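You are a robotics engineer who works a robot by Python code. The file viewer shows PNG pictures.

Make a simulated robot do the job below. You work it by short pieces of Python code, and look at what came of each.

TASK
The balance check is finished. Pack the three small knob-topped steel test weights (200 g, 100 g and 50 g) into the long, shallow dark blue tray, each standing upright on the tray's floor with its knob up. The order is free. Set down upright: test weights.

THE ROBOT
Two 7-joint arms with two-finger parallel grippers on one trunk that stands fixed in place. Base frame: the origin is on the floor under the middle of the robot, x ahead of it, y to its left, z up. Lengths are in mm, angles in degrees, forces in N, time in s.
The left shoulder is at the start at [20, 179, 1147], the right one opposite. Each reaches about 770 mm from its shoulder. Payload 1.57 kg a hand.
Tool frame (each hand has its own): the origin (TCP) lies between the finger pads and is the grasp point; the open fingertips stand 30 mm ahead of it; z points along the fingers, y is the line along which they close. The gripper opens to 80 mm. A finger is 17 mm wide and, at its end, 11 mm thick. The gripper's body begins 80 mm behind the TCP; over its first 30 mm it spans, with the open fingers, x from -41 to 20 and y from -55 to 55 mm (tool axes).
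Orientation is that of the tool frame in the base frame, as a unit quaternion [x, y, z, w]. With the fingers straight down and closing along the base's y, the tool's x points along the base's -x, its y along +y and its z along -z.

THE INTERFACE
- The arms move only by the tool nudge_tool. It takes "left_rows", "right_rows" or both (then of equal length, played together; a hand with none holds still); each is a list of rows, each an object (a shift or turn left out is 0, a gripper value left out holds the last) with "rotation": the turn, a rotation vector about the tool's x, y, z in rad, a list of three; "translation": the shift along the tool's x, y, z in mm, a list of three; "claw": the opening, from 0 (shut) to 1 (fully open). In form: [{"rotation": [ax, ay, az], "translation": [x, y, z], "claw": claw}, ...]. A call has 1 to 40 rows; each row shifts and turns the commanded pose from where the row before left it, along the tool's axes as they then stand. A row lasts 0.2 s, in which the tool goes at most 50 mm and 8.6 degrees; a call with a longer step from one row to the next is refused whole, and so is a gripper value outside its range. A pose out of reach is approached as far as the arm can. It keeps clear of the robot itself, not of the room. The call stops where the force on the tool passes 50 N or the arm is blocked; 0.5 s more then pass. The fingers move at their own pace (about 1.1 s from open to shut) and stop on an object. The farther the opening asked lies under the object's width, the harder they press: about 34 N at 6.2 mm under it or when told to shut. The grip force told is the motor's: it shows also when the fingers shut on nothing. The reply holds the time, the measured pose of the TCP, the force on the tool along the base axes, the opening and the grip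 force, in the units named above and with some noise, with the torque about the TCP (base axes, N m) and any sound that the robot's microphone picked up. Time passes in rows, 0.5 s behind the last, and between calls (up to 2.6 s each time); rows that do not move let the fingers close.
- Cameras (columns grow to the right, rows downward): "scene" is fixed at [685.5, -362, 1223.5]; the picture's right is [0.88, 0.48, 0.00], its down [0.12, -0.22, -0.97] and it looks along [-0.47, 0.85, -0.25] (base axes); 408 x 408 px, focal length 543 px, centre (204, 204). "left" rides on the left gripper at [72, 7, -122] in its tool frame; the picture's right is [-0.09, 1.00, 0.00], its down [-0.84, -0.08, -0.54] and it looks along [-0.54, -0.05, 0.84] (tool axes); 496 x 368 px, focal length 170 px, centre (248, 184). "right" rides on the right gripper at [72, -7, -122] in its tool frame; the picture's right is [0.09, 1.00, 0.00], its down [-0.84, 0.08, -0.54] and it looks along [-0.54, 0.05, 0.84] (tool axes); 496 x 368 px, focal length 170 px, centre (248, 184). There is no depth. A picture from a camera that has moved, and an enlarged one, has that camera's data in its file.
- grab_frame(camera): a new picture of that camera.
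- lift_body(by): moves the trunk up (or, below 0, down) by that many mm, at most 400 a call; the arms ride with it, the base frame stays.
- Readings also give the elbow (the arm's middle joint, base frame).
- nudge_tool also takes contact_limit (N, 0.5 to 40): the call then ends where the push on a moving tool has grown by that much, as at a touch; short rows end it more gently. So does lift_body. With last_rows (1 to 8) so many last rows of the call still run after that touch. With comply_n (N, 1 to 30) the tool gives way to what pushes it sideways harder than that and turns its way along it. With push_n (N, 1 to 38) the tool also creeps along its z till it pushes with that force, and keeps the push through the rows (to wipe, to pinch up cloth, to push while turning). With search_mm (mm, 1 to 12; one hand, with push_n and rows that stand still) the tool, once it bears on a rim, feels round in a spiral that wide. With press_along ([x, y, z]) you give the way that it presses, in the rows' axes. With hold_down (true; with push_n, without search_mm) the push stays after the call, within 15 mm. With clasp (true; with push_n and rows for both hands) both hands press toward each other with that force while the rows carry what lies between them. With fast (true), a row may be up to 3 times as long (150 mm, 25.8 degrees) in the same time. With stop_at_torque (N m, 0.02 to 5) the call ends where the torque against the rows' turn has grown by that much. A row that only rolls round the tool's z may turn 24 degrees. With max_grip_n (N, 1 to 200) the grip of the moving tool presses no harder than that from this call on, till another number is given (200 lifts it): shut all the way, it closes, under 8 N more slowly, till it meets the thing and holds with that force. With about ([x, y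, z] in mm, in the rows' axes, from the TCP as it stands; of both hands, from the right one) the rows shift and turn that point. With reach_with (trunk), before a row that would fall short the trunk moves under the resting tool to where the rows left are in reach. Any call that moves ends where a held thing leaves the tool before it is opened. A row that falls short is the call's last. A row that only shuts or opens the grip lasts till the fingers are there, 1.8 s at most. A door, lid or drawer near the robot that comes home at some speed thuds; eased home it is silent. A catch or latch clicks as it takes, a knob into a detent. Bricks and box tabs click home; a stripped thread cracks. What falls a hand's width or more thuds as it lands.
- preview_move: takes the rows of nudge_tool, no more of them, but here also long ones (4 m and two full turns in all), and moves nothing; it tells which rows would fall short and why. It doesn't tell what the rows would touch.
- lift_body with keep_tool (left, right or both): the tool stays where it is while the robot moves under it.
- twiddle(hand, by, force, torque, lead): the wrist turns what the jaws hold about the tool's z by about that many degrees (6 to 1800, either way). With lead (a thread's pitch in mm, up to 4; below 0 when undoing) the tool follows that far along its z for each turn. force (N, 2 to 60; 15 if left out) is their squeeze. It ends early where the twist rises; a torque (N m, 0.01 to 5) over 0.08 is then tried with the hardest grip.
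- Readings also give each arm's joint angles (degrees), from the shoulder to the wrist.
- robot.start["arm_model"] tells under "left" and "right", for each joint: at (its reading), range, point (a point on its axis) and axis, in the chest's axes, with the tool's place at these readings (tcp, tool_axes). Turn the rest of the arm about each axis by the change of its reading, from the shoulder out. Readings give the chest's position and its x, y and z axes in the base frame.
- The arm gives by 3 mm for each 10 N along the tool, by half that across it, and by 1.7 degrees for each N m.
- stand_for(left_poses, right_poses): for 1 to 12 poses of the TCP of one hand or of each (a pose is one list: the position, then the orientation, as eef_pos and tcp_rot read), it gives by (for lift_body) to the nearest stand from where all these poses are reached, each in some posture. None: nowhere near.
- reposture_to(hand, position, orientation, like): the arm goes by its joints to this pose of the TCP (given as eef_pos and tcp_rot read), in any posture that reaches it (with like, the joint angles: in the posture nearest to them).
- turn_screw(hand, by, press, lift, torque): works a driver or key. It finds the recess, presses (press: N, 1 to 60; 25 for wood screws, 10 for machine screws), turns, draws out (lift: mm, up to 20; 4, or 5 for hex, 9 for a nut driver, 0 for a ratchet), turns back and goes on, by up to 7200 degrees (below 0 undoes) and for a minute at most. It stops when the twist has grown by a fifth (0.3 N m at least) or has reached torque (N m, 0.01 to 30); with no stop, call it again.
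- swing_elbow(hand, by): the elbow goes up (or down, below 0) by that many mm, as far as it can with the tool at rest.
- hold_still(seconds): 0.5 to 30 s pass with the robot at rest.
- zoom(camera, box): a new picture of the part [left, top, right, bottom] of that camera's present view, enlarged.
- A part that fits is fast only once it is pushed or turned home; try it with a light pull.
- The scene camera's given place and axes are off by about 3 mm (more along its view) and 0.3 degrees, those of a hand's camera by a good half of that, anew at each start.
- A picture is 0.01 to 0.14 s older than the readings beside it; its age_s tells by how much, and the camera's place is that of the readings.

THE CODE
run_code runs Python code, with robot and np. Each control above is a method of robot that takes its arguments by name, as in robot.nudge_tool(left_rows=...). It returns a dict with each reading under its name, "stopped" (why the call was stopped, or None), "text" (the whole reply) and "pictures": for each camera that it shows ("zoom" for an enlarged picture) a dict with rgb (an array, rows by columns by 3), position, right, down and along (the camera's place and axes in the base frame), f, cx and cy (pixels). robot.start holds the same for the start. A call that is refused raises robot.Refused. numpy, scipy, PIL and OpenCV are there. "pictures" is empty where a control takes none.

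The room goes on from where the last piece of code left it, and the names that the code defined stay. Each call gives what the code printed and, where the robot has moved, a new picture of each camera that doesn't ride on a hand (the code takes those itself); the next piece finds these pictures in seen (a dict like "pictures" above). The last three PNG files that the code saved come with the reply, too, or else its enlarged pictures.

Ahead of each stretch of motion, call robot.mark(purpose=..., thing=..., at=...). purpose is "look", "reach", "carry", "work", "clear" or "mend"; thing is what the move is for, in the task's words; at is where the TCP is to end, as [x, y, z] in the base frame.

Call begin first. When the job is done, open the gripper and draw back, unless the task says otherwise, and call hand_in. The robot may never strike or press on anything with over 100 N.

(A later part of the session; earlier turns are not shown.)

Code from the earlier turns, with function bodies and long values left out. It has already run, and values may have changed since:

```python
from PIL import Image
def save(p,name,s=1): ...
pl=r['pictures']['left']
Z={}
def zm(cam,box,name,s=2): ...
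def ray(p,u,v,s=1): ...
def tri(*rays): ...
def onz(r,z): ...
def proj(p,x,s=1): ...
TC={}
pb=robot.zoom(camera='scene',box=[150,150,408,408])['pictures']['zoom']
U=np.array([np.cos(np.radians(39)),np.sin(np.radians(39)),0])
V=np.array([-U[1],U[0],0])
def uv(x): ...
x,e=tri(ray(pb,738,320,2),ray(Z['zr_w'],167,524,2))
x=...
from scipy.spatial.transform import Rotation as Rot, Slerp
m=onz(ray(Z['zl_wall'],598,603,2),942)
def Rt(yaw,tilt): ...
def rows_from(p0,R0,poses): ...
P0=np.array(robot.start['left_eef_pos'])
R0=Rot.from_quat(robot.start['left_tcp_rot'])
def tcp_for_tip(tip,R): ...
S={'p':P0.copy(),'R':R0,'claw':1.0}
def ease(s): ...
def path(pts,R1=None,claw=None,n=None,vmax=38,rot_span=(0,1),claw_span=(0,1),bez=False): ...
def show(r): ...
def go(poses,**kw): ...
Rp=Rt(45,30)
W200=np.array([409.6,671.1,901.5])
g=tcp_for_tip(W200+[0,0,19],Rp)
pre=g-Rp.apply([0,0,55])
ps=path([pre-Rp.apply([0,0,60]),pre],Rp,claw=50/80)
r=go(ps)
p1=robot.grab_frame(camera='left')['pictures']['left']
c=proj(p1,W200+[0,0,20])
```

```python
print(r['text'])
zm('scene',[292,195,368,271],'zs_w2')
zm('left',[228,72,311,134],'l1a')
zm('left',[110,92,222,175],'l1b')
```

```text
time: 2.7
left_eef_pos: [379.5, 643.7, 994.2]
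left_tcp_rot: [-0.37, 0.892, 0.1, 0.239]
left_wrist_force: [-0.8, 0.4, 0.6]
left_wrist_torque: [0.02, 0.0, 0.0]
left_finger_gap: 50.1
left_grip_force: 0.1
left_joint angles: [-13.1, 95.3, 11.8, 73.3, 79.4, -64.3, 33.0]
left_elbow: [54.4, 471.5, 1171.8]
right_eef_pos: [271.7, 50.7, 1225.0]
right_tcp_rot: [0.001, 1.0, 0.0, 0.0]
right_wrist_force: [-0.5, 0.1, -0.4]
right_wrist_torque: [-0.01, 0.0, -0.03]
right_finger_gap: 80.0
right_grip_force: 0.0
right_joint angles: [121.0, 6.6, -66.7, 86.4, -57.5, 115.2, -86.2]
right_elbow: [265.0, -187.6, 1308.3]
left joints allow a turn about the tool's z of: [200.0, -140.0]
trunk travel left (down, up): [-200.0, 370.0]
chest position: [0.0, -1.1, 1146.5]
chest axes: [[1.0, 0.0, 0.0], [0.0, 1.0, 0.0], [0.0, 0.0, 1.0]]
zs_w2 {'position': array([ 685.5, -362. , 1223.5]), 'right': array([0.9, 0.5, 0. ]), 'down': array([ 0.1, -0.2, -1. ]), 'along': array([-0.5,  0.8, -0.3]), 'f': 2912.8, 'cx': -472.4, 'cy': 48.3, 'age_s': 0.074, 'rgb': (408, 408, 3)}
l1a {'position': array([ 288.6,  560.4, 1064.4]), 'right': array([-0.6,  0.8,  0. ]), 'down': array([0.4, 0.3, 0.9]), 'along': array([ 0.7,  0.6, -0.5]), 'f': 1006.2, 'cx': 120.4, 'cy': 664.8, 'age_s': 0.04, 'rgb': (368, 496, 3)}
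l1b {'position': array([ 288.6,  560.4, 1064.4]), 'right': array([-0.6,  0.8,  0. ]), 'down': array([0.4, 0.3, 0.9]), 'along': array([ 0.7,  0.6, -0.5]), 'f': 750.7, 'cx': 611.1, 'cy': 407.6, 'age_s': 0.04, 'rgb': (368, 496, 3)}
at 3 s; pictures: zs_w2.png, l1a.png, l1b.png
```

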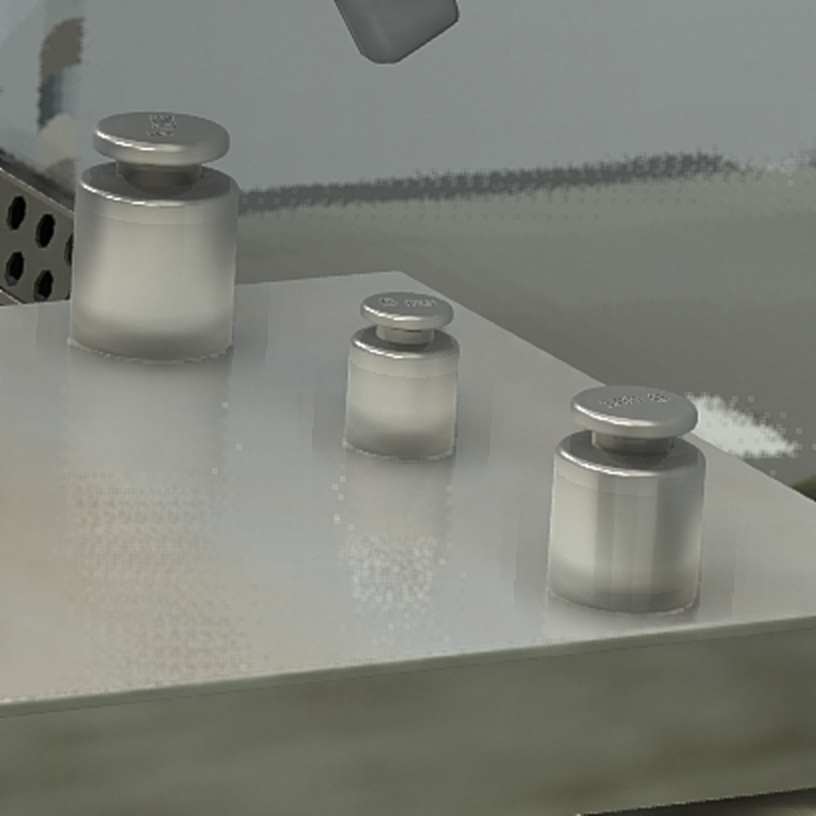

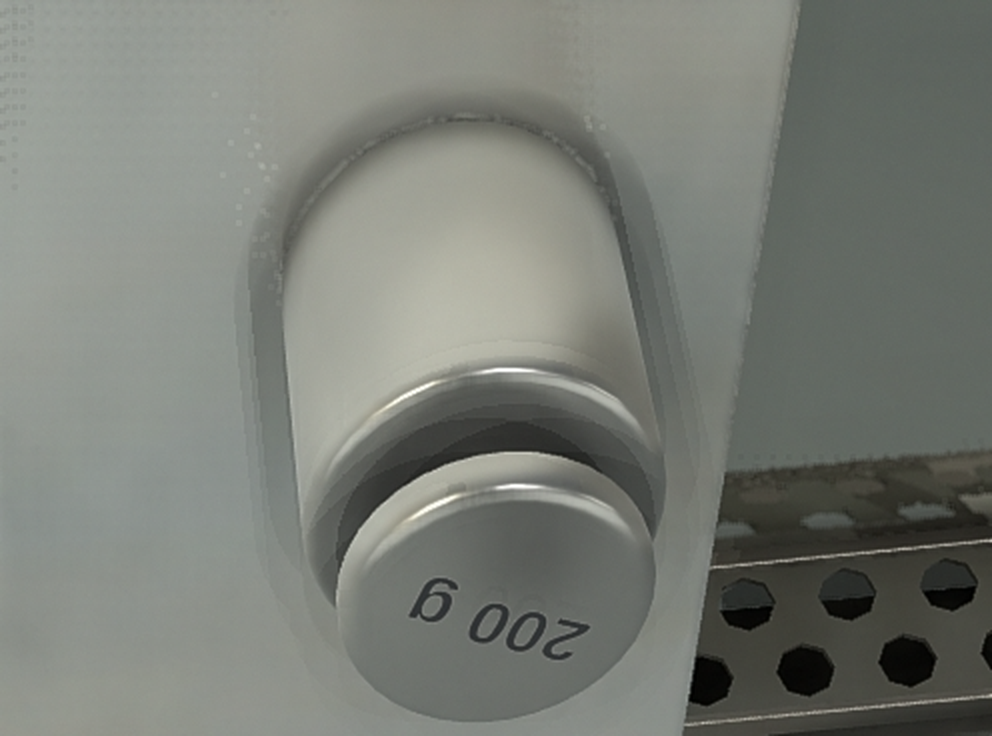

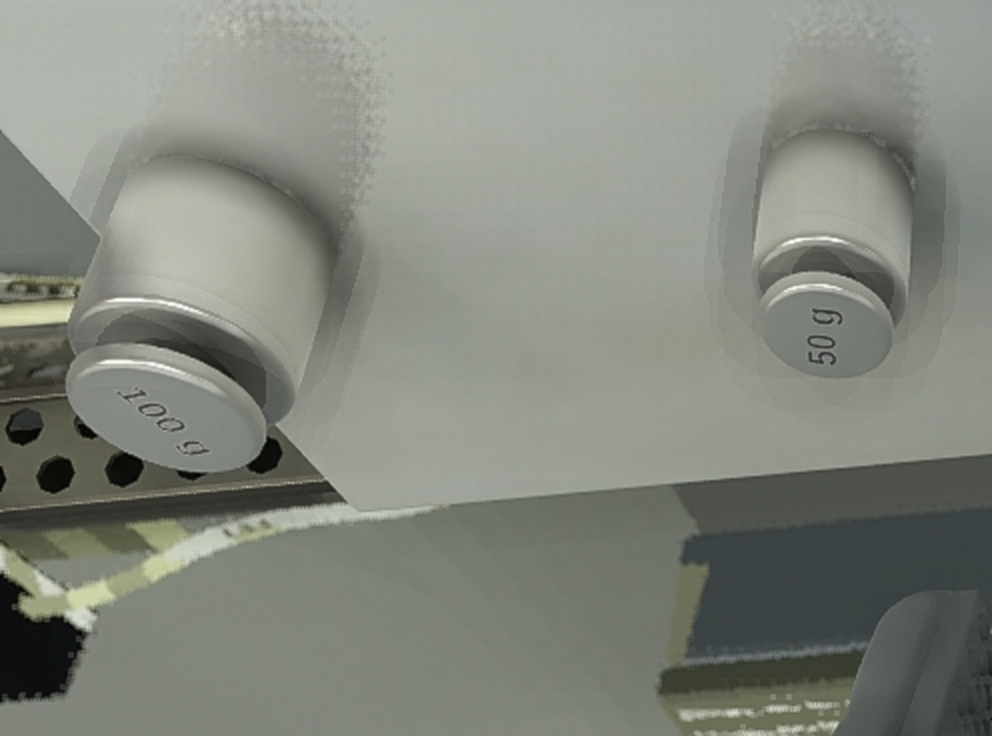

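```python
T200=tri(ray(Z['zs_w2'],163,125,2),ray(Z['l1a'],499,618,2));print('200',T200)
T50=tri(ray(Z['zs_w2'],408,302,2),ray(Z['l1b'],824,338,2));print('50',T50, 'left-left',tri(ray(Z['zl_w'],307,481,2),ray(Z['l1b'],824,338,2)))
T100=tri(ray(Z['zs_w2'],635,401,2),ray(Z['l1b'],163,421,2));print('100',T100,tri(ray(Z['zr_w'],256,458,2),ray(Z['l1b'],163,421,2)))
print('corner',tri(ray(Z['zl_w'],900,203,2),ray(Z['l1z'],910,289,2)),tri(ray(Z['zs_w2'],400,270,2),ray(Z['l1z'],910,289,2)))
Pm=np.array(r['left_eef_pos']);Rm=Rot.from_quat(r['left_tcp_rot'])
for y in (-25,25):
    for x in (8.5,-8.5):
        print(x,y,proj(Z['l1z'],Pm+Rm.apply([x,y,30]),2),proj(Z['zs_w2'],Pm+Rm.apply([x,y,30]),2))
import cv2
def draw_cyl(p,c,rad,zs,name,s=2,img=None):
    im=np.array(Image.fromarray(p['rgb']).resize((p['rgb'].shape[1]*s,p['rgb'].shape[0]*s),Image.LANCZOS)) if img is None else img
    for z,rr in zip(zs,rad):
        for a in np.linspace(0,2*np.pi,60):
            q=proj(p,[c[0]+rr*np.cos(a),c[1]+rr*np.sin(a),z],s); cv2.circle(im,(int(round(q[0])),int(round(q[1]))),1,(255,0,0),-1)
    Image.fromarray(im).save(name); return im
c=T200[0]
draw_cyl(Z['l1a'],c,[15.3,15.3,12.7],[c[2]-42,c[2]-11,c[2]-2.5],'o1.png')
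draw_cyl(Z['zs_w2'],c,[15.3,15.3,12.7],[c[2]-42,c[2]-11,c[2]-2.5],'o2.png')
zm('scene',[290,150,358,218],'zs_f2')
```

```text
200 (array([360.9, 656.5, 942.7]), [0.9, 0.9])
50 (array([419.9, 617. , 927.4]), [0.5, 0.5]) left-left (array([423.1, 617.3, 921.9]), [1.6, 1.6])
100 (array([474.2, 558.3, 933.7]), [0.6, 0.6]) (array([471.6, 557.3, 931.9]), [2.6, 2.6])
corner (array([388.1, 719.8, 901.5]), [2.0, 2.0]) (array([388.9, 723.5, 901.2]), [0.8, 0.8])
8.5 -25 [228.1 484.9] [345.3  73.8]
-8.5 -25 [260.2 654.8] [422.  22.]
8.5 25 [799.3 434.2] [214.9   9.2]
-8.5 25 [801.  609.4] [288.6 -40.4]
zs_f2 {'position': array([ 685.5, -362. , 1223.5]), 'right': array([0.9, 0.5, 0. ]), 'down': array([ 0.1, -0.2, -1. ]), 'along': array([-0.5,  0.8, -0.3]), 'f': 3255.5, 'cx': -516.0, 'cy': 324.0, 'age_s': 0.074, 'rgb': (408, 408, 3)}
at 3 s; pictures: o1.png, o2.png, zs_f2.png
```

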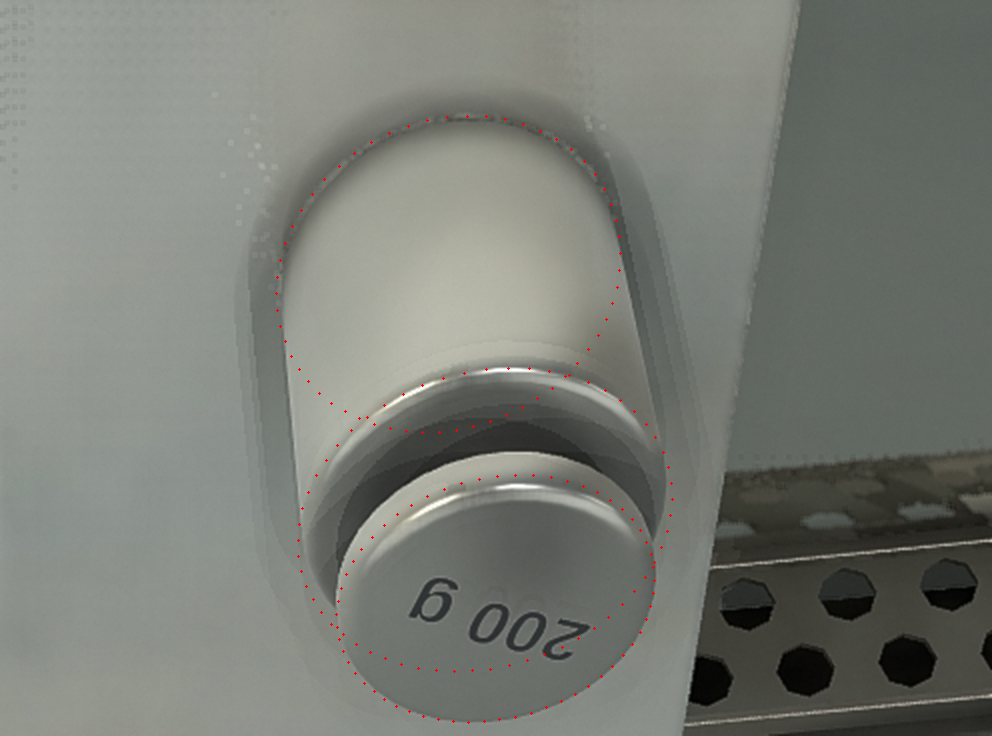

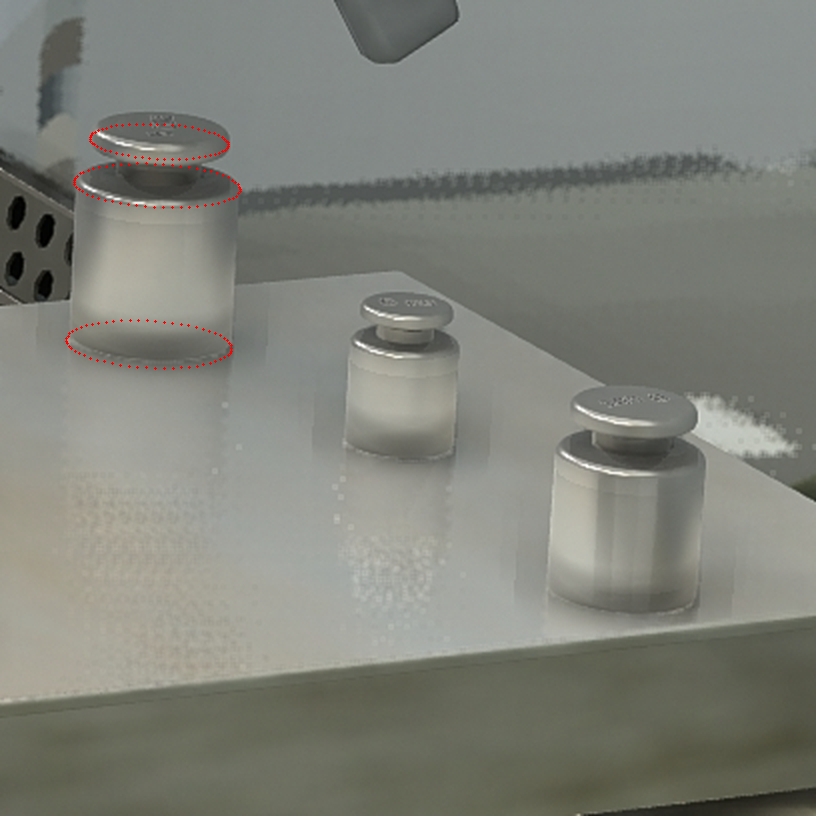

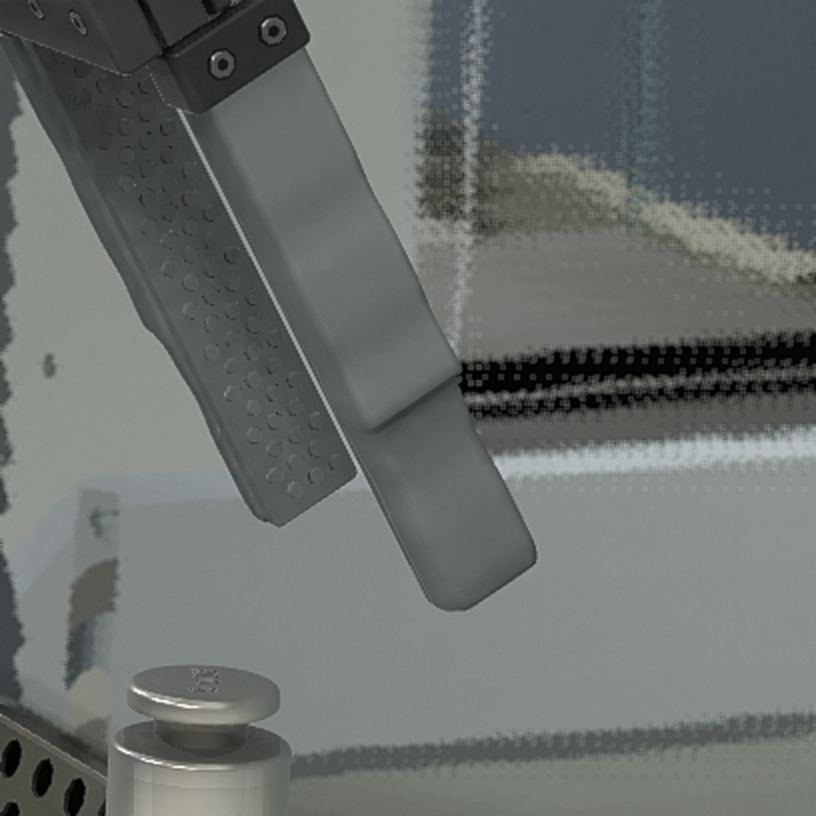

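```python
for a,b in (((279,527),(797,472)),((357,472),(793,640))):
    x,e=tri(ray(Z['zs_f2'],*a,2),ray(Z['l1z'],*b,2)); print(x,e,Rm.inv().apply(x-Pm))
# hand camera only: corners on planes y=+-25
for uvp,y in (((207,523),-25),((238,690),-25),((797,472),25),((793,640),25)):
    o,d=ray(Z['l1z'],*uvp,2); o=Rm.inv().apply(o-Pm); d=Rm.inv().apply(d); print(uvp,[ (z,(o+d*(z-o[2])/d[2]).round(1).tolist()) for z in (26,28,30)])
print(Rm.inv().apply(Z['l1z']['position']-Pm))
print(robot.grab_frame(camera='left')['text'])
```

```text
[368.8 667.7 967.5] [0.7, 0.7] [ 5.2 24.5 27.9]
[378.9 676.9 976.1] [0.7, 0.7] [-10.9  23.9  27.3]
(207, 523) [(26, [6.8, -26.6, 26.0]), (28, [6.0, -27.1, 28.0]), (30, [5.1, -27.5, 30.0])]
(238, 690) [(26, [-9.8, -26.8, 26.0]), (28, [-10.9, -27.3, 28.0]), (30, [-12.0, -27.7, 30.0])]
(797, 472) [(26, [6.8, 24.3, 26.0]), (28, [5.9, 24.5, 28.0]), (30, [5.0, 24.8, 30.0])]
(793, 640) [(26, [-9.4, 23.7, 26.0]), (28, [-10.5, 24.0, 28.0]), (30, [-11.6, 24.2, 30.0])]
[  71.5    5.7 -122.4]
taken
at 3 s; pictures: none, as the robot has not moved
```

```python
TIP=np.array([-2.5,-1.3,28.0]); ZP=901.3
def grasp_tcp(c,h,R,d=2.0):
    u=R.apply([0,0,1.]);u[2]=0;u/=np.linalg.norm(u)
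    return np.array([c[0],c[1],ZP+h])+u*d-R.apply(TIP)
W200=T200[0].copy();W50=T50[0].copy();W100=T100[0].copy()
g=grasp_tcp(W200,19.5,Rp)
bias=np.array(r['left_eef_pos'])-S['p']; print(g,bias)
gc=g-bias*0.7
robot.mark(purpose='reach',thing='200 g test weight',at=g.tolist())
r=go(path([gc+[-3,-3,48],gc],n=7))
print('to goal',np.array(r['left_eef_pos'])-g)
zm('left',[203,120,293,187],'l2z'); zm('scene',[280,185,360,265],'s2z')
```

```text
[350.  647.4 943.8] [-0.   2.7  0.1]
t 4.4 stopped None pos [349.1, 646.4, 943.3] err [-0.9  0.8 -0.4] rot err [-0.01, -0.0, 0.05] F [0.5, 0.0, 0.6] T [0.01, -0.02, -0.02] gap 50.1 grip 0.1 elbow [33.6, 465.6, 1074.0] J [-8.5, 73.3, 26.8, 78.6, 56.7, -76.4, 26.0] chest [-0.1, -1.0, 1146.5]
to goal [-0.9 -1.  -0.5]
l2z {'position': array([ 259. ,  566.6, 1012.7]), 'right': array([-0.6,  0.8,  0. ]), 'down': array([0.4, 0.3, 0.9]), 'along': array([ 0.7,  0.6, -0.5]), 'f': 931.1, 'cx': 248.0, 'cy': 351.5, 'age_s': 0.048, 'rgb': (368, 496, 3)}
s2z {'position': array([ 685.5, -362. , 1223.5]), 'right': array([0.9, 0.5, 0. ]), 'down': array([ 0.1, -0.2, -1. ]), 'along': array([-0.5,  0.8, -0.3]), 'f': 2767.2, 'cx': -387.6, 'cy': 96.9, 'age_s': 0.049, 'rgb': (408, 408, 3)}
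at 4 s; pictures: scene, l2z.png, s2z.png
```

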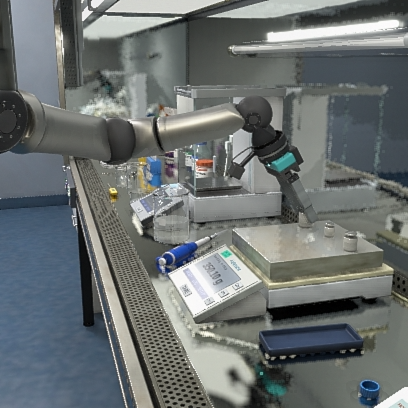

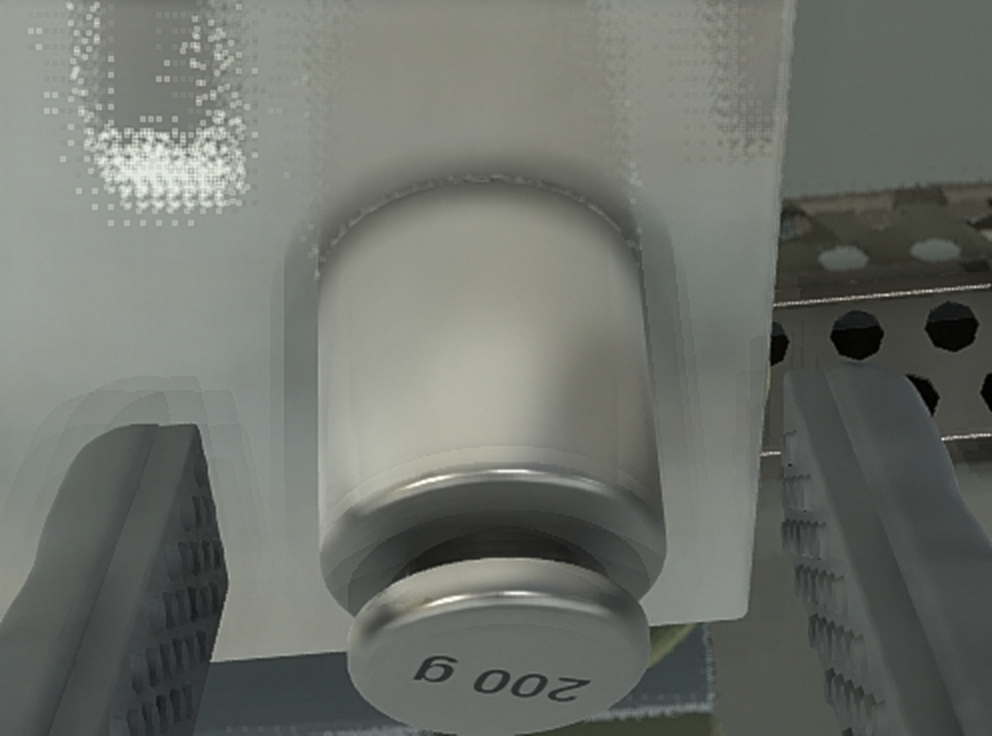

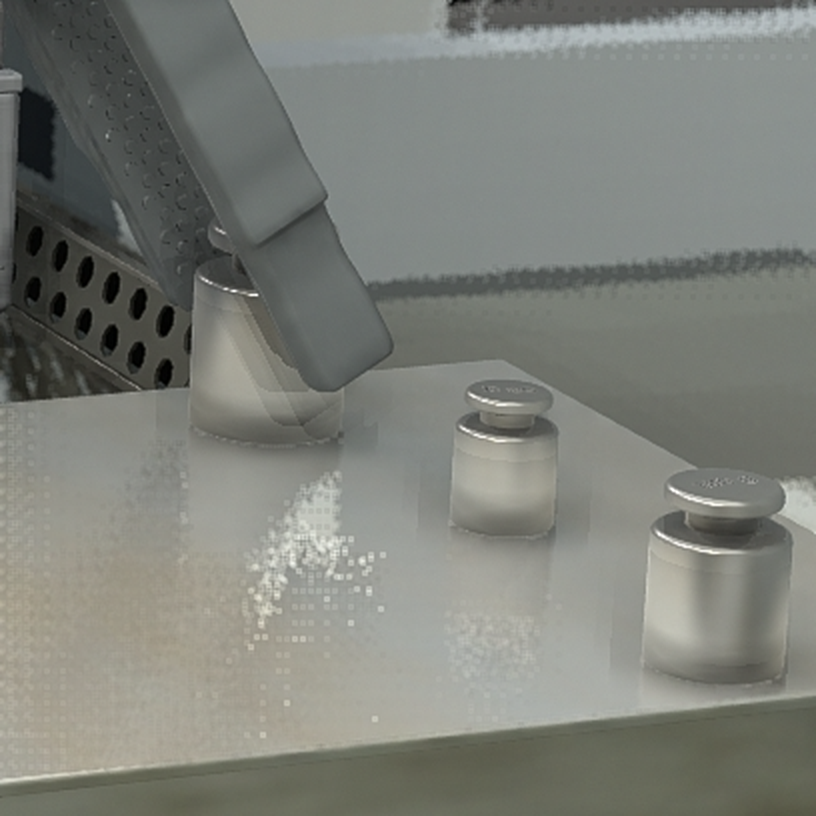

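```python
r=go([(S['p'],S['R'],0.0)],max_grip_n=22)
G200=(np.array(r['left_eef_pos']),Rot.from_quat(r['left_tcp_rot']))
zm('left',[203,120,293,187],'l3z'); zm('scene',[280,185,360,265],'s3z')
zm('scene',[250,290,374,408],'zs_t2')
```

```text
t 5.7 stopped None pos [350.8, 647.9, 944.4] err [0.8 2.3 0.7] rot err [0.09, 0.04, 0.08] F [0.0, 0.4, 0.8] T [-0.04, -0.01, 0.0] gap 29.1 grip 19.4 elbow [32.6, 461.2, 1073.9] J [-8.2, 73.6, 26.3, 78.4, 56.8, -76.2, 26.1] chest [0.0, -1.1, 1146.5]
l3z {'position': array([ 260. ,  565.9, 1012.8]), 'right': array([-0.6,  0.8,  0. ]), 'down': array([0.4, 0.3, 0.9]), 'along': array([ 0.7,  0.6, -0.5]), 'f': 931.1, 'cx': 248.0, 'cy': 351.5, 'age_s': 0.047, 'rgb': (368, 496, 3)}
s3z {'position': array([ 685.5, -362. , 1223.5]), 'right': array([0.9, 0.5, 0. ]), 'down': array([ 0.1, -0.2, -1. ]), 'along': array([-0.5,  0.8, -0.3]), 'f': 2767.2, 'cx': -387.6, 'cy': 96.9, 'age_s': 0.081, 'rgb': (408, 408, 3)}
zs_t2 {'position': array([ 685.5, -362. , 1223.5]), 'right': array([0.9, 0.5, 0. ]), 'down': array([ 0.1, -0.2, -1. ]), 'along': array([-0.5,  0.8, -0.3]), 'f': 1785.3, 'cx': -151.4, 'cy': -263.2, 'age_s': 0.081, 'rgb': (408, 408, 3)}
at 6 s; pictures: scene, l3z.png, s3z.png, zs_t2.png
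```

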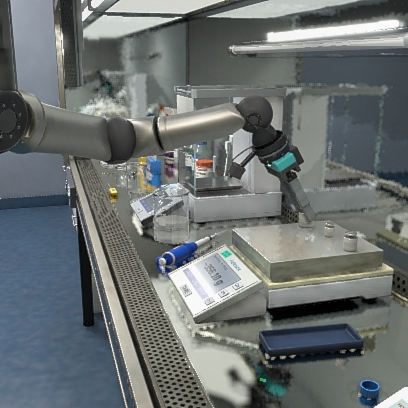

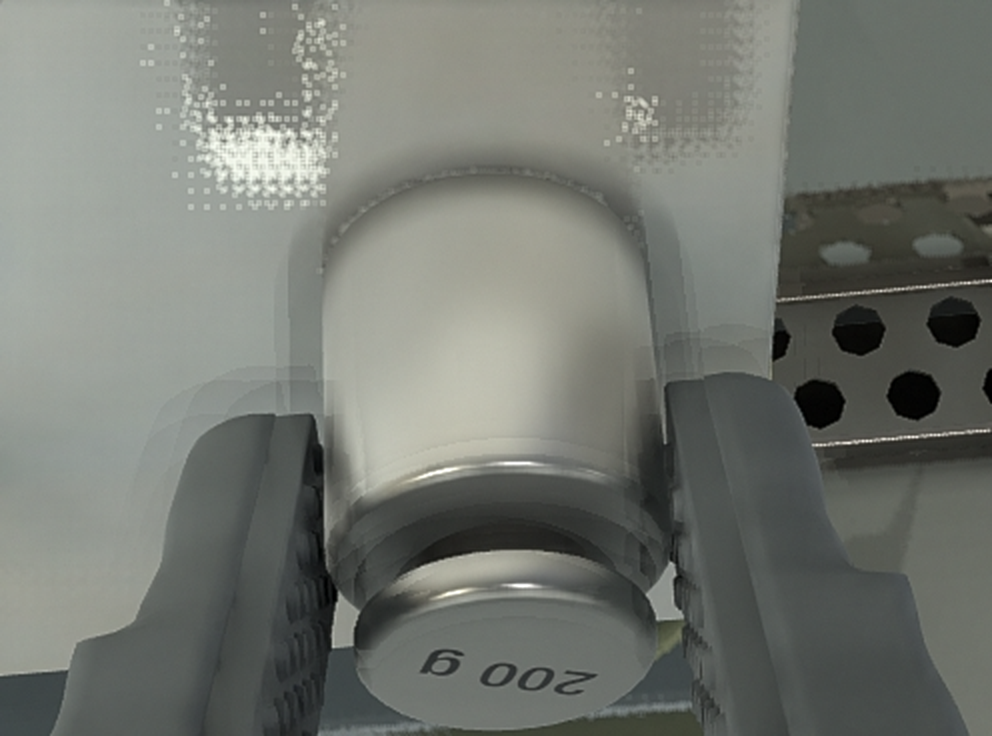

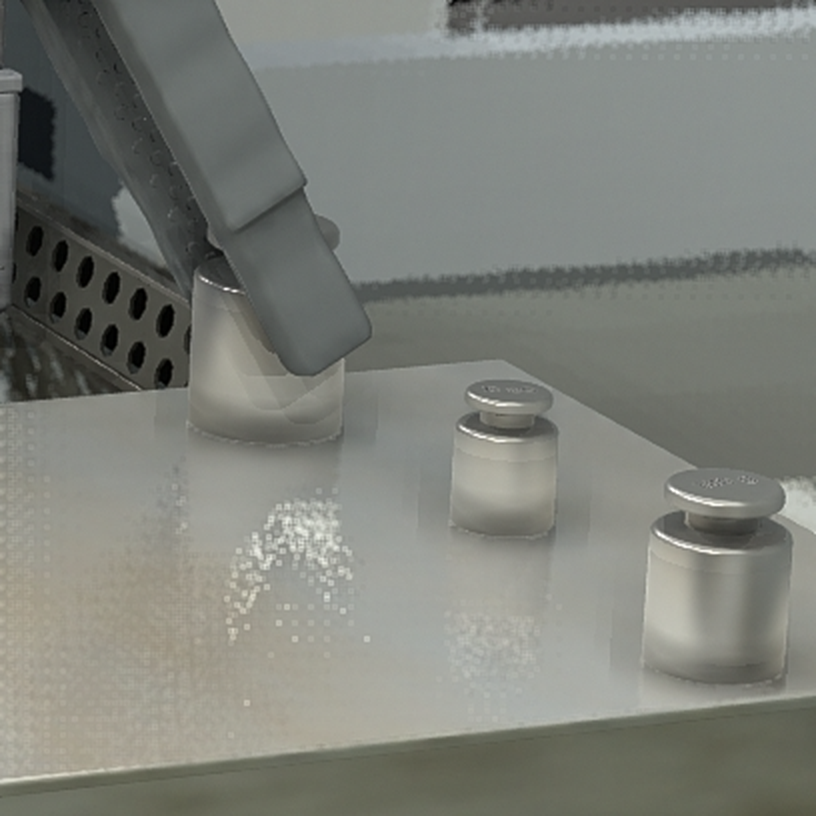

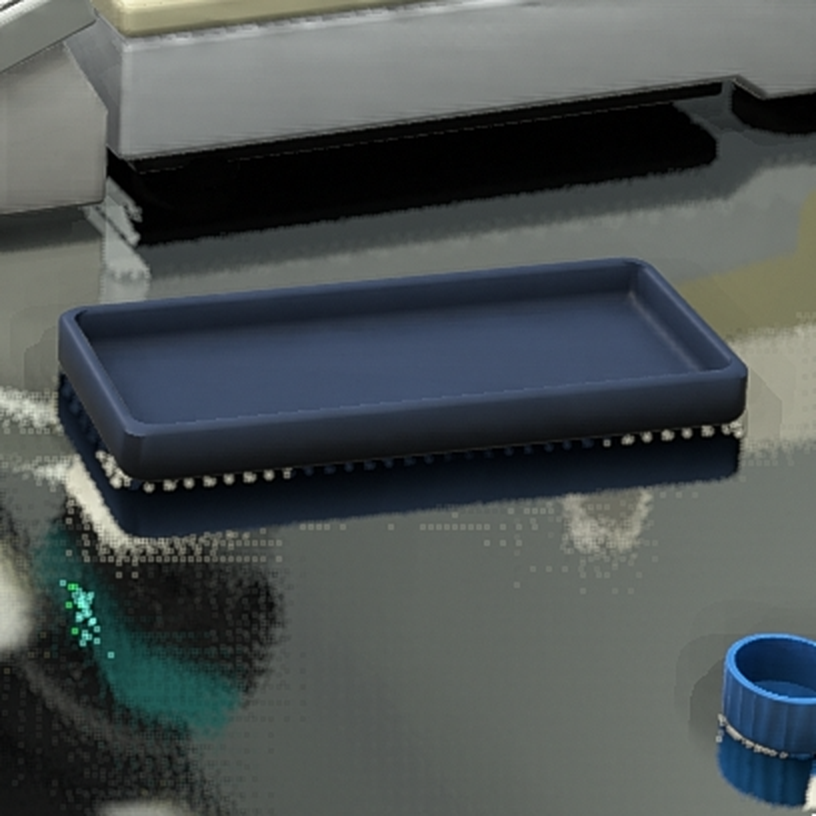

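```python
TCEN=np.array([465.5,377.0,807.0]); Rq=Rt(39,30)
off200=Rp.inv().apply(np.array([W200[0],W200[1],ZP])-np.array([350.0,647.2,943.8])); print(off200)
def place_tcp(du,off,dz=0): return TCEN+U*du+[0,0,dz]-Rq.apply(off)
e=place_tcp(42,off200,24)-[0,1.5,0]
ps=path([S['p']+[0,0,75],[e[0],e[1],1040],[e[0],e[1],985],e],Rq,vmax=42)
for q in ps: print(uv(q[0]+q[1].apply(off200)))
print(robot.preview_move(left_rows=rows_from(S['p'],S['R'],ps))['text'])
```

```text
[ 8.8 -1.1 44. ]
[692.6 281.3 906.3]
[691.5 275.3 919.2]
[688.4 259.  933.9]
[683.7 233.7 946.5]
[677.8 202.  956.3]
[671.1 165.8 962.7]
[663.9 127.1 965. ]
[656.6  87.8 962.1]
[649.6  50.5 951.5]
[644.1  20.7 930.2]
[641.2   5.1 900.8]
[640.3   0.1 872.7]
[640.1  -1.  850.5]
[640.1  -1.1 836.1]
[640.1  -1.1 831. ]
every row is in reach
at 6 s; pictures: scene
```

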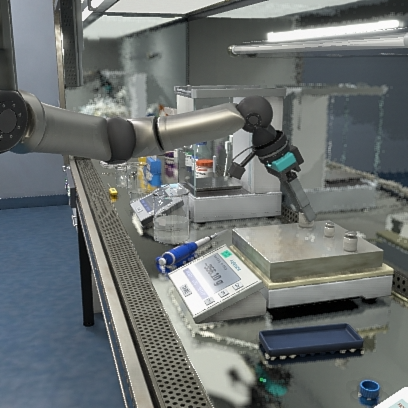

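```python
robot.mark(purpose='carry',thing='200 g test weight',at=place_tcp(42,off200).tolist())
r=go(ps)
p=robot.grab_frame(camera='left')['pictures']['left']; save(p,'l4.png',2)
zm('left',[188,70,308,190],'l4z'); zm('scene',[250,262,374,386],'s4z')
```

```text
t 9.1 stopped None pos [486.5, 393.8, 873.3] err [ 0.2  0.  -0.2] rot err [0.13, 0.03, 0.23] F [0.0, -0.1, -1.9] T [-0.03, 0.03, -0.04] gap 29.1 grip 19.5 elbow [205.2, 393.1, 1226.1] J [-60.3, 130.4, 24.4, 94.2, 69.7, -43.0, 94.2] chest [0.8, 0.3, 1149.3]
l4z {'position': array([387.9, 322.1, 942.7]), 'right': array([-0.6,  0.8,  0. ]), 'down': array([0.4, 0.2, 0.9]), 'along': array([ 0.7,  0.5, -0.5]), 'f': 519.9, 'cx': 248.0, 'cy': 349.6, 'age_s': 0.044, 'rgb': (368, 496, 3)}
s4z {'position': array([ 685.5, -362. , 1223.5]), 'right': array([0.9, 0.5, 0. ]), 'down': array([ 0.1, -0.2, -1. ]), 'along': array([-0.5,  0.8, -0.3]), 'f': 1785.3, 'cx': -151.4, 'cy': -190.8, 'age_s': 0.078, 'rgb': (408, 408, 3)}
at 9 s; pictures: scene, l4.png, l4z.png, s4z.png
```

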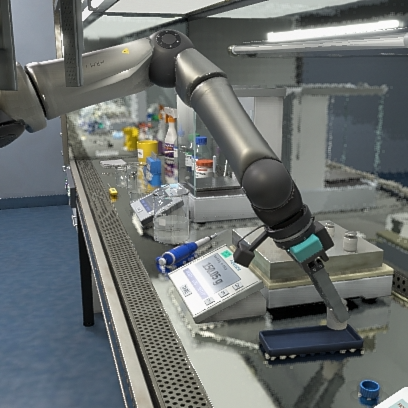

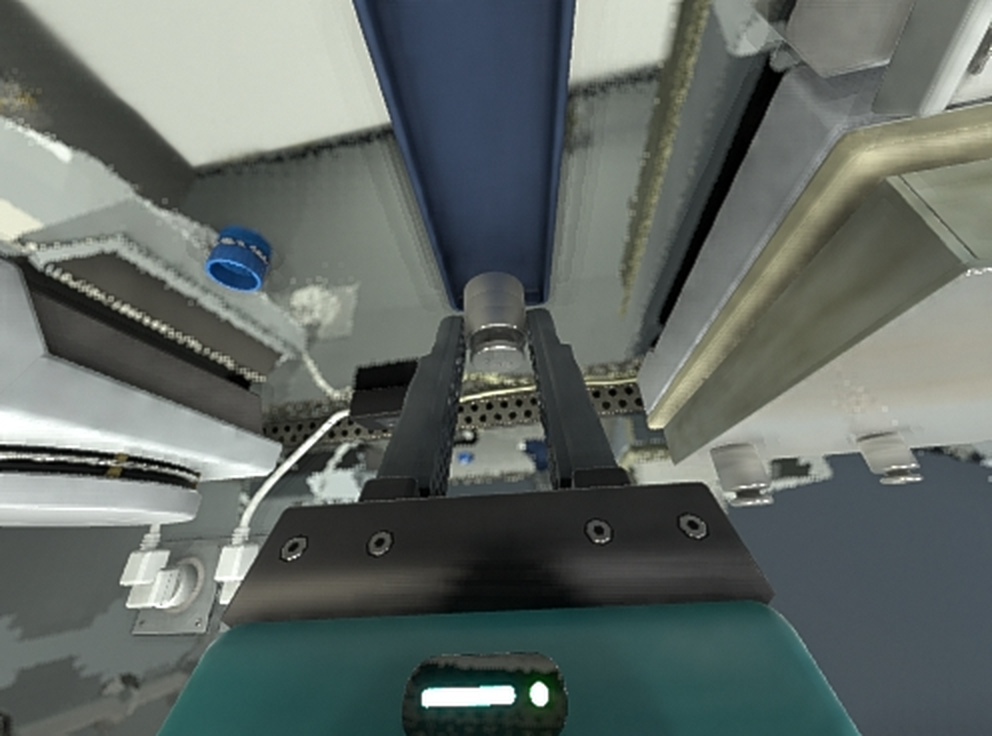

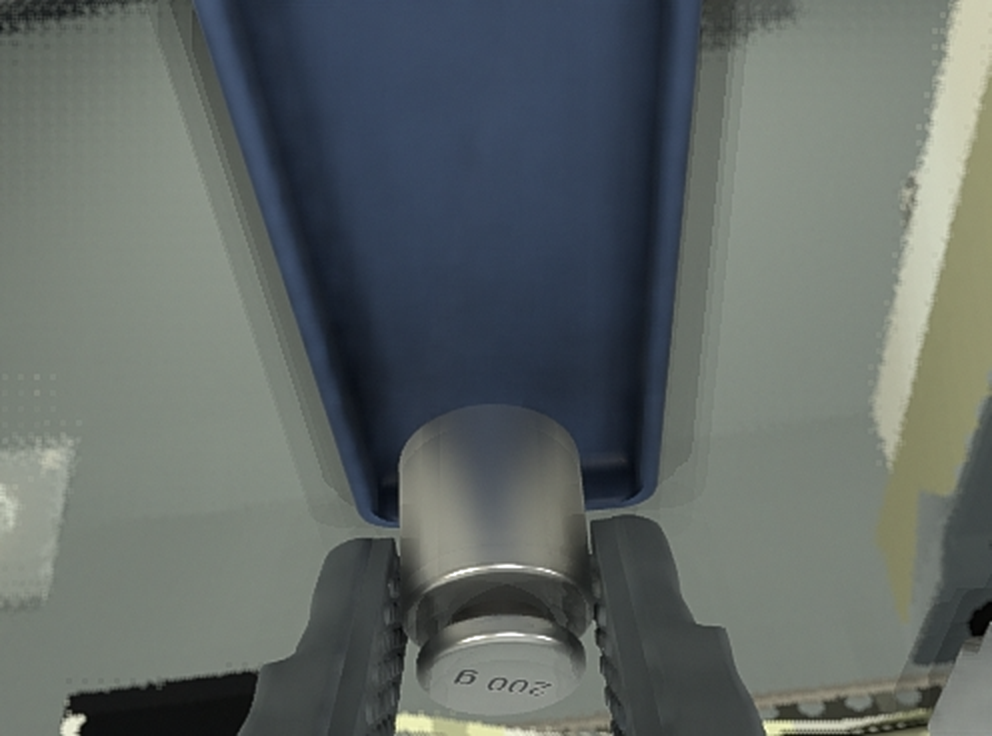

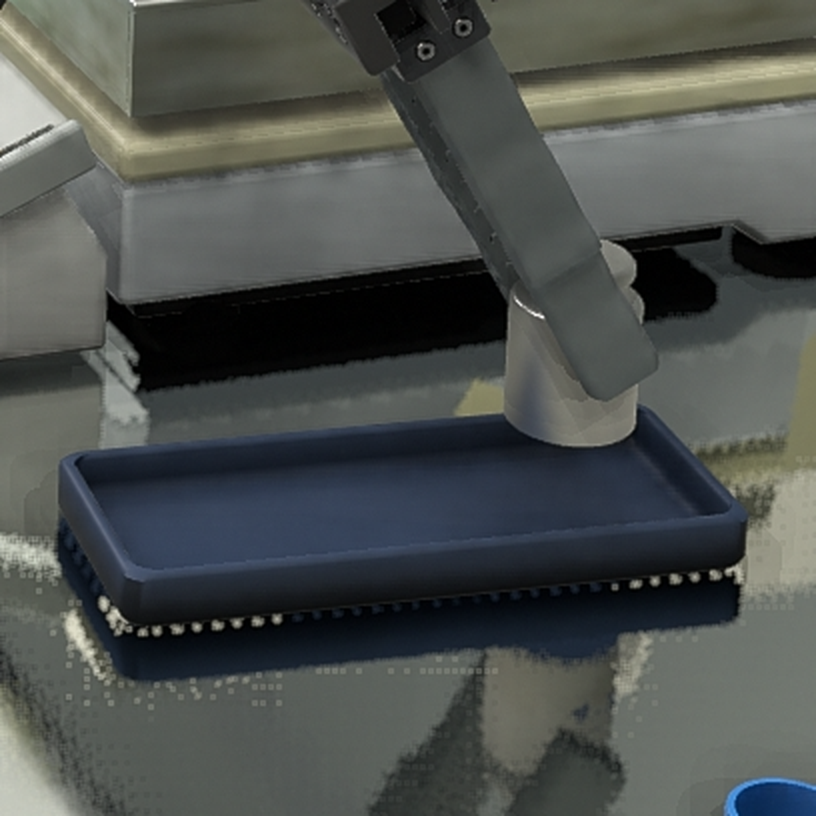

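```python
p=Z['l4z']
print('B',tri(ray(Z['s4z'],637,408,2),ray(p,645,497,2)),'C',tri(ray(Z['s4z'],741,517,2),ray(p,370,517,2)))
for n,q in (('Lrim far',(352,460)),('Lrim near',(212,10)),('Rrim far',(651,450)),('Rrim near',(690,10))): print(n,uv(onz(ray(p,*q,2),817)))
Pm=np.array(r['left_eef_pos']);Rm=Rot.from_quat(r['left_tcp_rot'])
b=Pm+Rm.apply(off200); print('base',uv(b),'tip',uv(Pm+Rm.apply(TIP)))
im=draw_cyl(p,b,[15.2,15.2,15.2],[b[2],b[2]+31,807],'o1.png')
im=draw_cyl(Z['s4z'],b,[15.2,15.2,15.2],[b[2],b[2]+31,807],'o2.png')
zm('scene',[318,300,380,362],'s4y')
```

```text
B (array([503.6, 445.5, 815. ]), [0.8, 0.8]) C (array([538.3, 402.8, 814.7]), [1.3, 1.3])
Lrim far [649.8 -25.2 817. ]
Lrim near [571.6 -25.7 817. ]
Rrim far [654.1  29.  817. ]
Rrim near [577.1  29.2 817. ]
base [640.3  -1.1 830.8] tip [642.1  -1.3 850.3]
s4y {'position': array([ 685.5, -362. , 1223.5]), 'right': array([0.9, 0.5, 0. ]), 'down': array([ 0.1, -0.2, -1. ]), 'along': array([-0.5,  0.8, -0.3]), 'f': 3570.6, 'cx': -750.2, 'cy': -631.7, 'age_s': 0.078, 'rgb': (408, 408, 3)}
at 9 s; pictures: o1.png, o2.png, s4y.png
```

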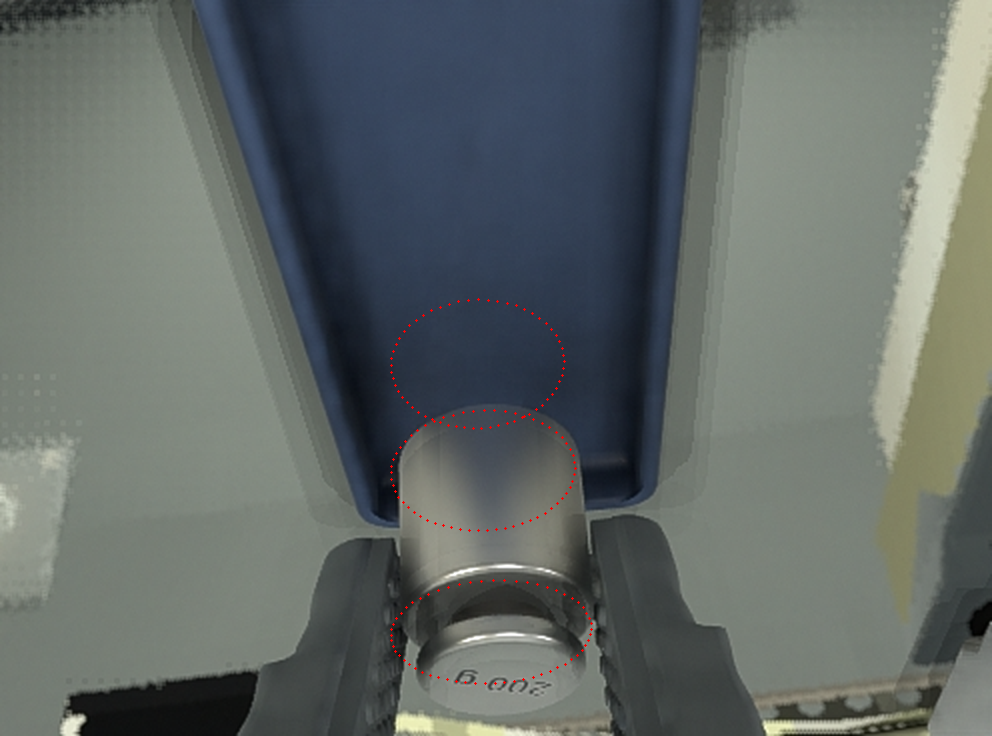

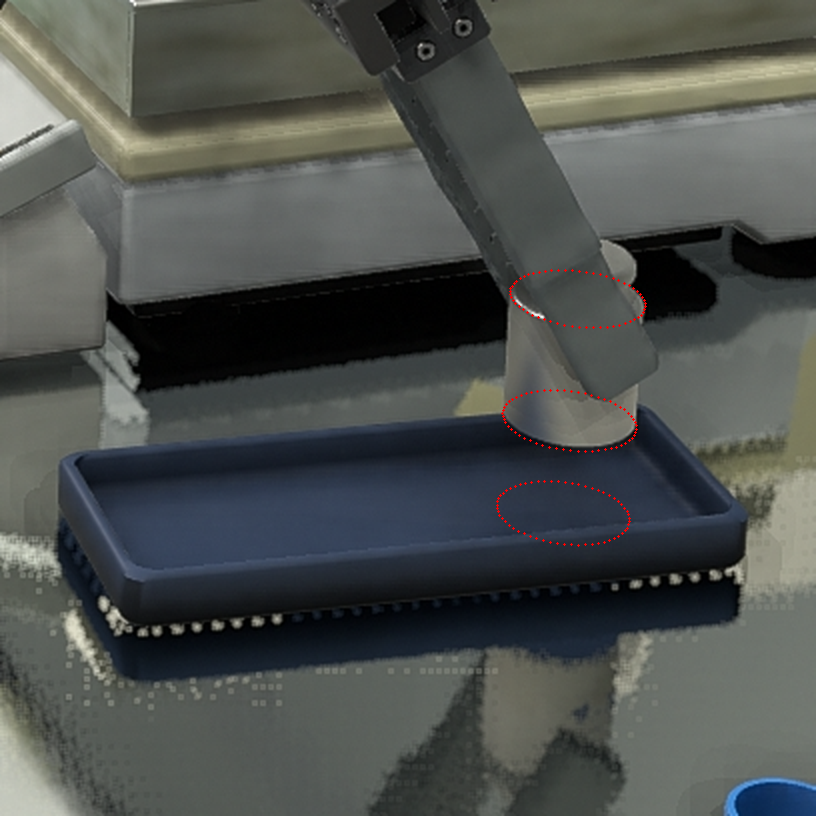

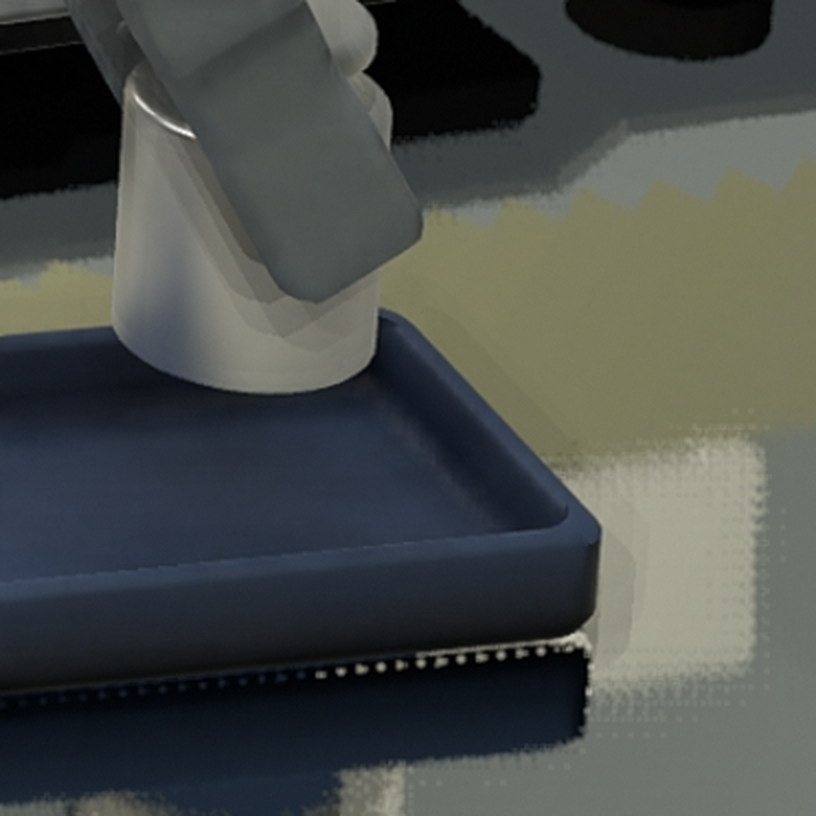

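```python
def lower(shift,steps,limit=2.5):
    p0=S['p'].copy(); ps=[];z=0
    for i,s in enumerate(steps):
        z+=s; f=min(1,(i+1)/3)
        ps.append((p0+np.array(shift)*f-[0,0,z],S['R']))
    r=go(ps,contact_limit=limit)
    print(r['text'].split('\n')[0:2])
    if r['stopped']:
        S['p']=np.array(r['left_eef_pos'],float)
    return r
r=lower(V*2.0-U*1.0,[5,5,5,4,2,1.5,1.5,1.5,1.5,1.5,1.5])
Pm=np.array(r['left_eef_pos']);Rm=Rot.from_quat(r['left_tcp_rot'])
print('base',uv(Pm+Rm.apply(off200)))
zm('left',[203,120,293,187],'l5z');zm('scene',[308,295,376,363],'s5z')
```

```text
t 11.6 stopped stopped in row 10 (left hand): the force on the tool changed by as much as was asked; the commanded pose now lies on the row's line, as far along as the tool got pos [486.1, 396.8, 850.1] err [1.8 2.1 6.6] rot err [0.13, 0.03, 0.23] F [-0.1, 0.9, -2.2] T [-0.01, 0.02, 0.01] gap 29.1 grip 19.9 elbow [210.8, 393.2, 1212.4] J [-64.4, 130.9, 24.6, 92.7, 66.6, -40.9, 97.3] chest [0.8, 0.3, 1149.3]
['time: 11.6', 'left_eef_pos: [486.1, 396.8, 850.1]']
base [641.9   1.5 807.6]
l5z {'position': array([386.4, 324.5, 920.3]), 'right': array([-0.6,  0.8,  0. ]), 'down': array([0.4, 0.2, 0.9]), 'along': array([ 0.7,  0.5, -0.5]), 'f': 931.1, 'cx': 248.0, 'cy': 351.5, 'age_s': 0.045, 'rgb': (368, 496, 3)}
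s5z {'position': array([ 685.5, -362. , 1223.5]), 'right': array([0.9, 0.5, 0. ]), 'down': array([ 0.1, -0.2, -1. ]), 'along': array([-0.5,  0.8, -0.3]), 'f': 3255.5, 'cx': -624.0, 'cy': -546.0, 'age_s': 0.079, 'rgb': (408, 408, 3)}
at 12 s; pictures: scene, l5z.png, s5z.png
```

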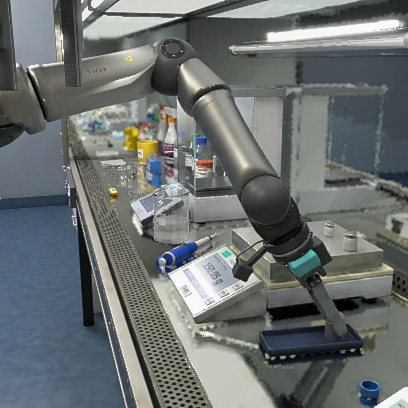

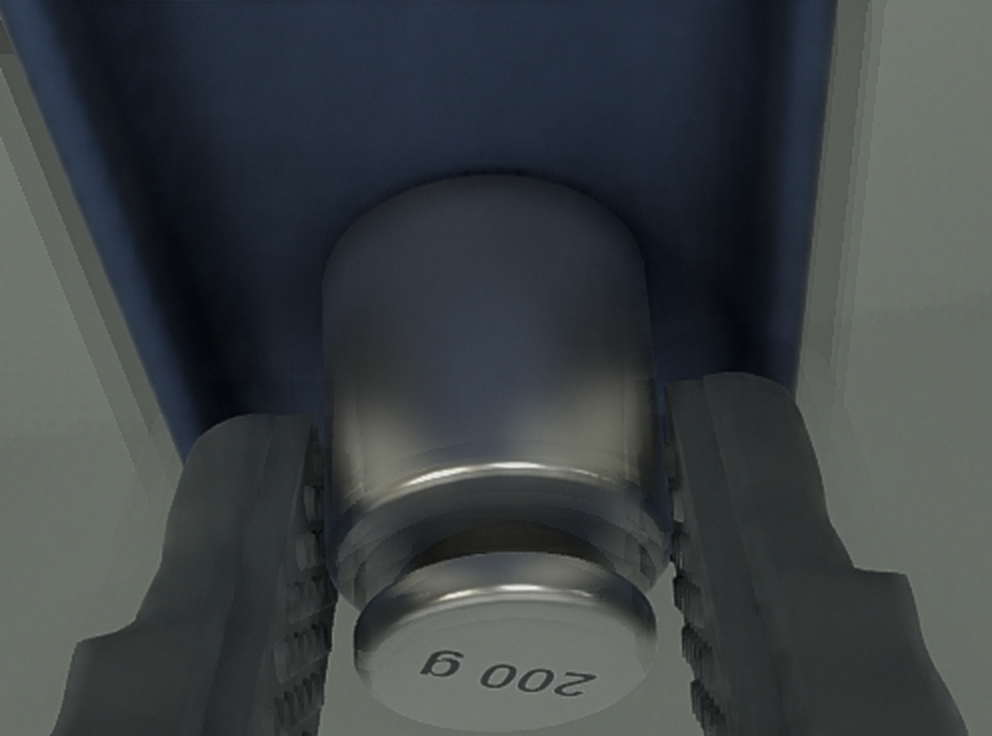

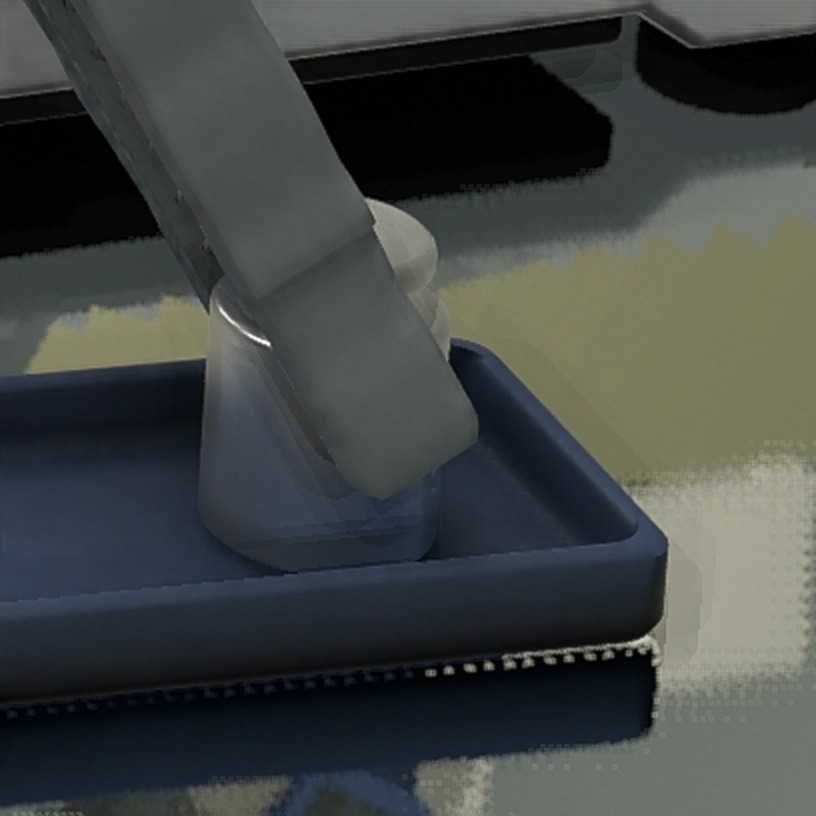

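```python
q=S['p']-[0,0,1.0]
r=go([(q,S['R']),(q,S['R']),(q,S['R'])]); print(r['text'])
```

```text
t 12.3 stopped None pos [486.1, 396.8, 849.7] err [0.  0.  0.6] rot err [0.24, 0.04, 0.29] F [-0.2, -0.5, 2.2] T [0.03, 0.01, 0.01] gap 29.1 grip 20.1 elbow [214.2, 393.6, 1213.3] J [-64.6, 131.0, 24.7, 92.6, 66.4, -40.9, 97.5] chest [0.5, 0.1, 1149.3]
time: 12.3
left_eef_pos: [486.1, 396.8, 849.7]
left_tcp_rot: [-0.324, 0.909, 0.089, 0.244]
left_wrist_force: [-0.2, -0.5, 2.2]
left_mean force: [-0.79, 0.06, 0.91]
left_wrist_torque: [0.03, 0.01, 0.01]
left_finger_gap: 29.1
left_grip_force: 20.1
left_joint angles: [-64.6, 131.0, 24.7, 92.6, 66.4, -40.9, 97.5]
left_elbow: [214.2, 393.6, 1213.3]
right_eef_pos: [271.4, 50.7, 1225.1]
right_tcp_rot: [0.001, 1.0, 0.0, 0.0]
right_wrist_force: [-0.3, 0.2, -0.9]
right_mean force: [0.12, -0.23, 0.27]
right_wrist_torque: [0.02, -0.06, -0.01]
right_finger_gap: 80.0
right_grip_force: 0.1
right_joint angles: [120.8, 6.7, -66.7, 86.9, -57.6, 114.9, -86.0]
right_elbow: [263.8, -186.9, 1310.5]
left joints allow a turn about the tool's z of: [280.0, -70.0]
trunk travel left (down, up): [-202.0, 368.0]
chest position: [0.5, 0.1, 1149.3]
chest axes: [[1.0, 0.0, 0.0002], [0.0, 1.0, 0.0001], [-0.0002, -0.0001, 1.0]]
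at 12 s; pictures: scene
```

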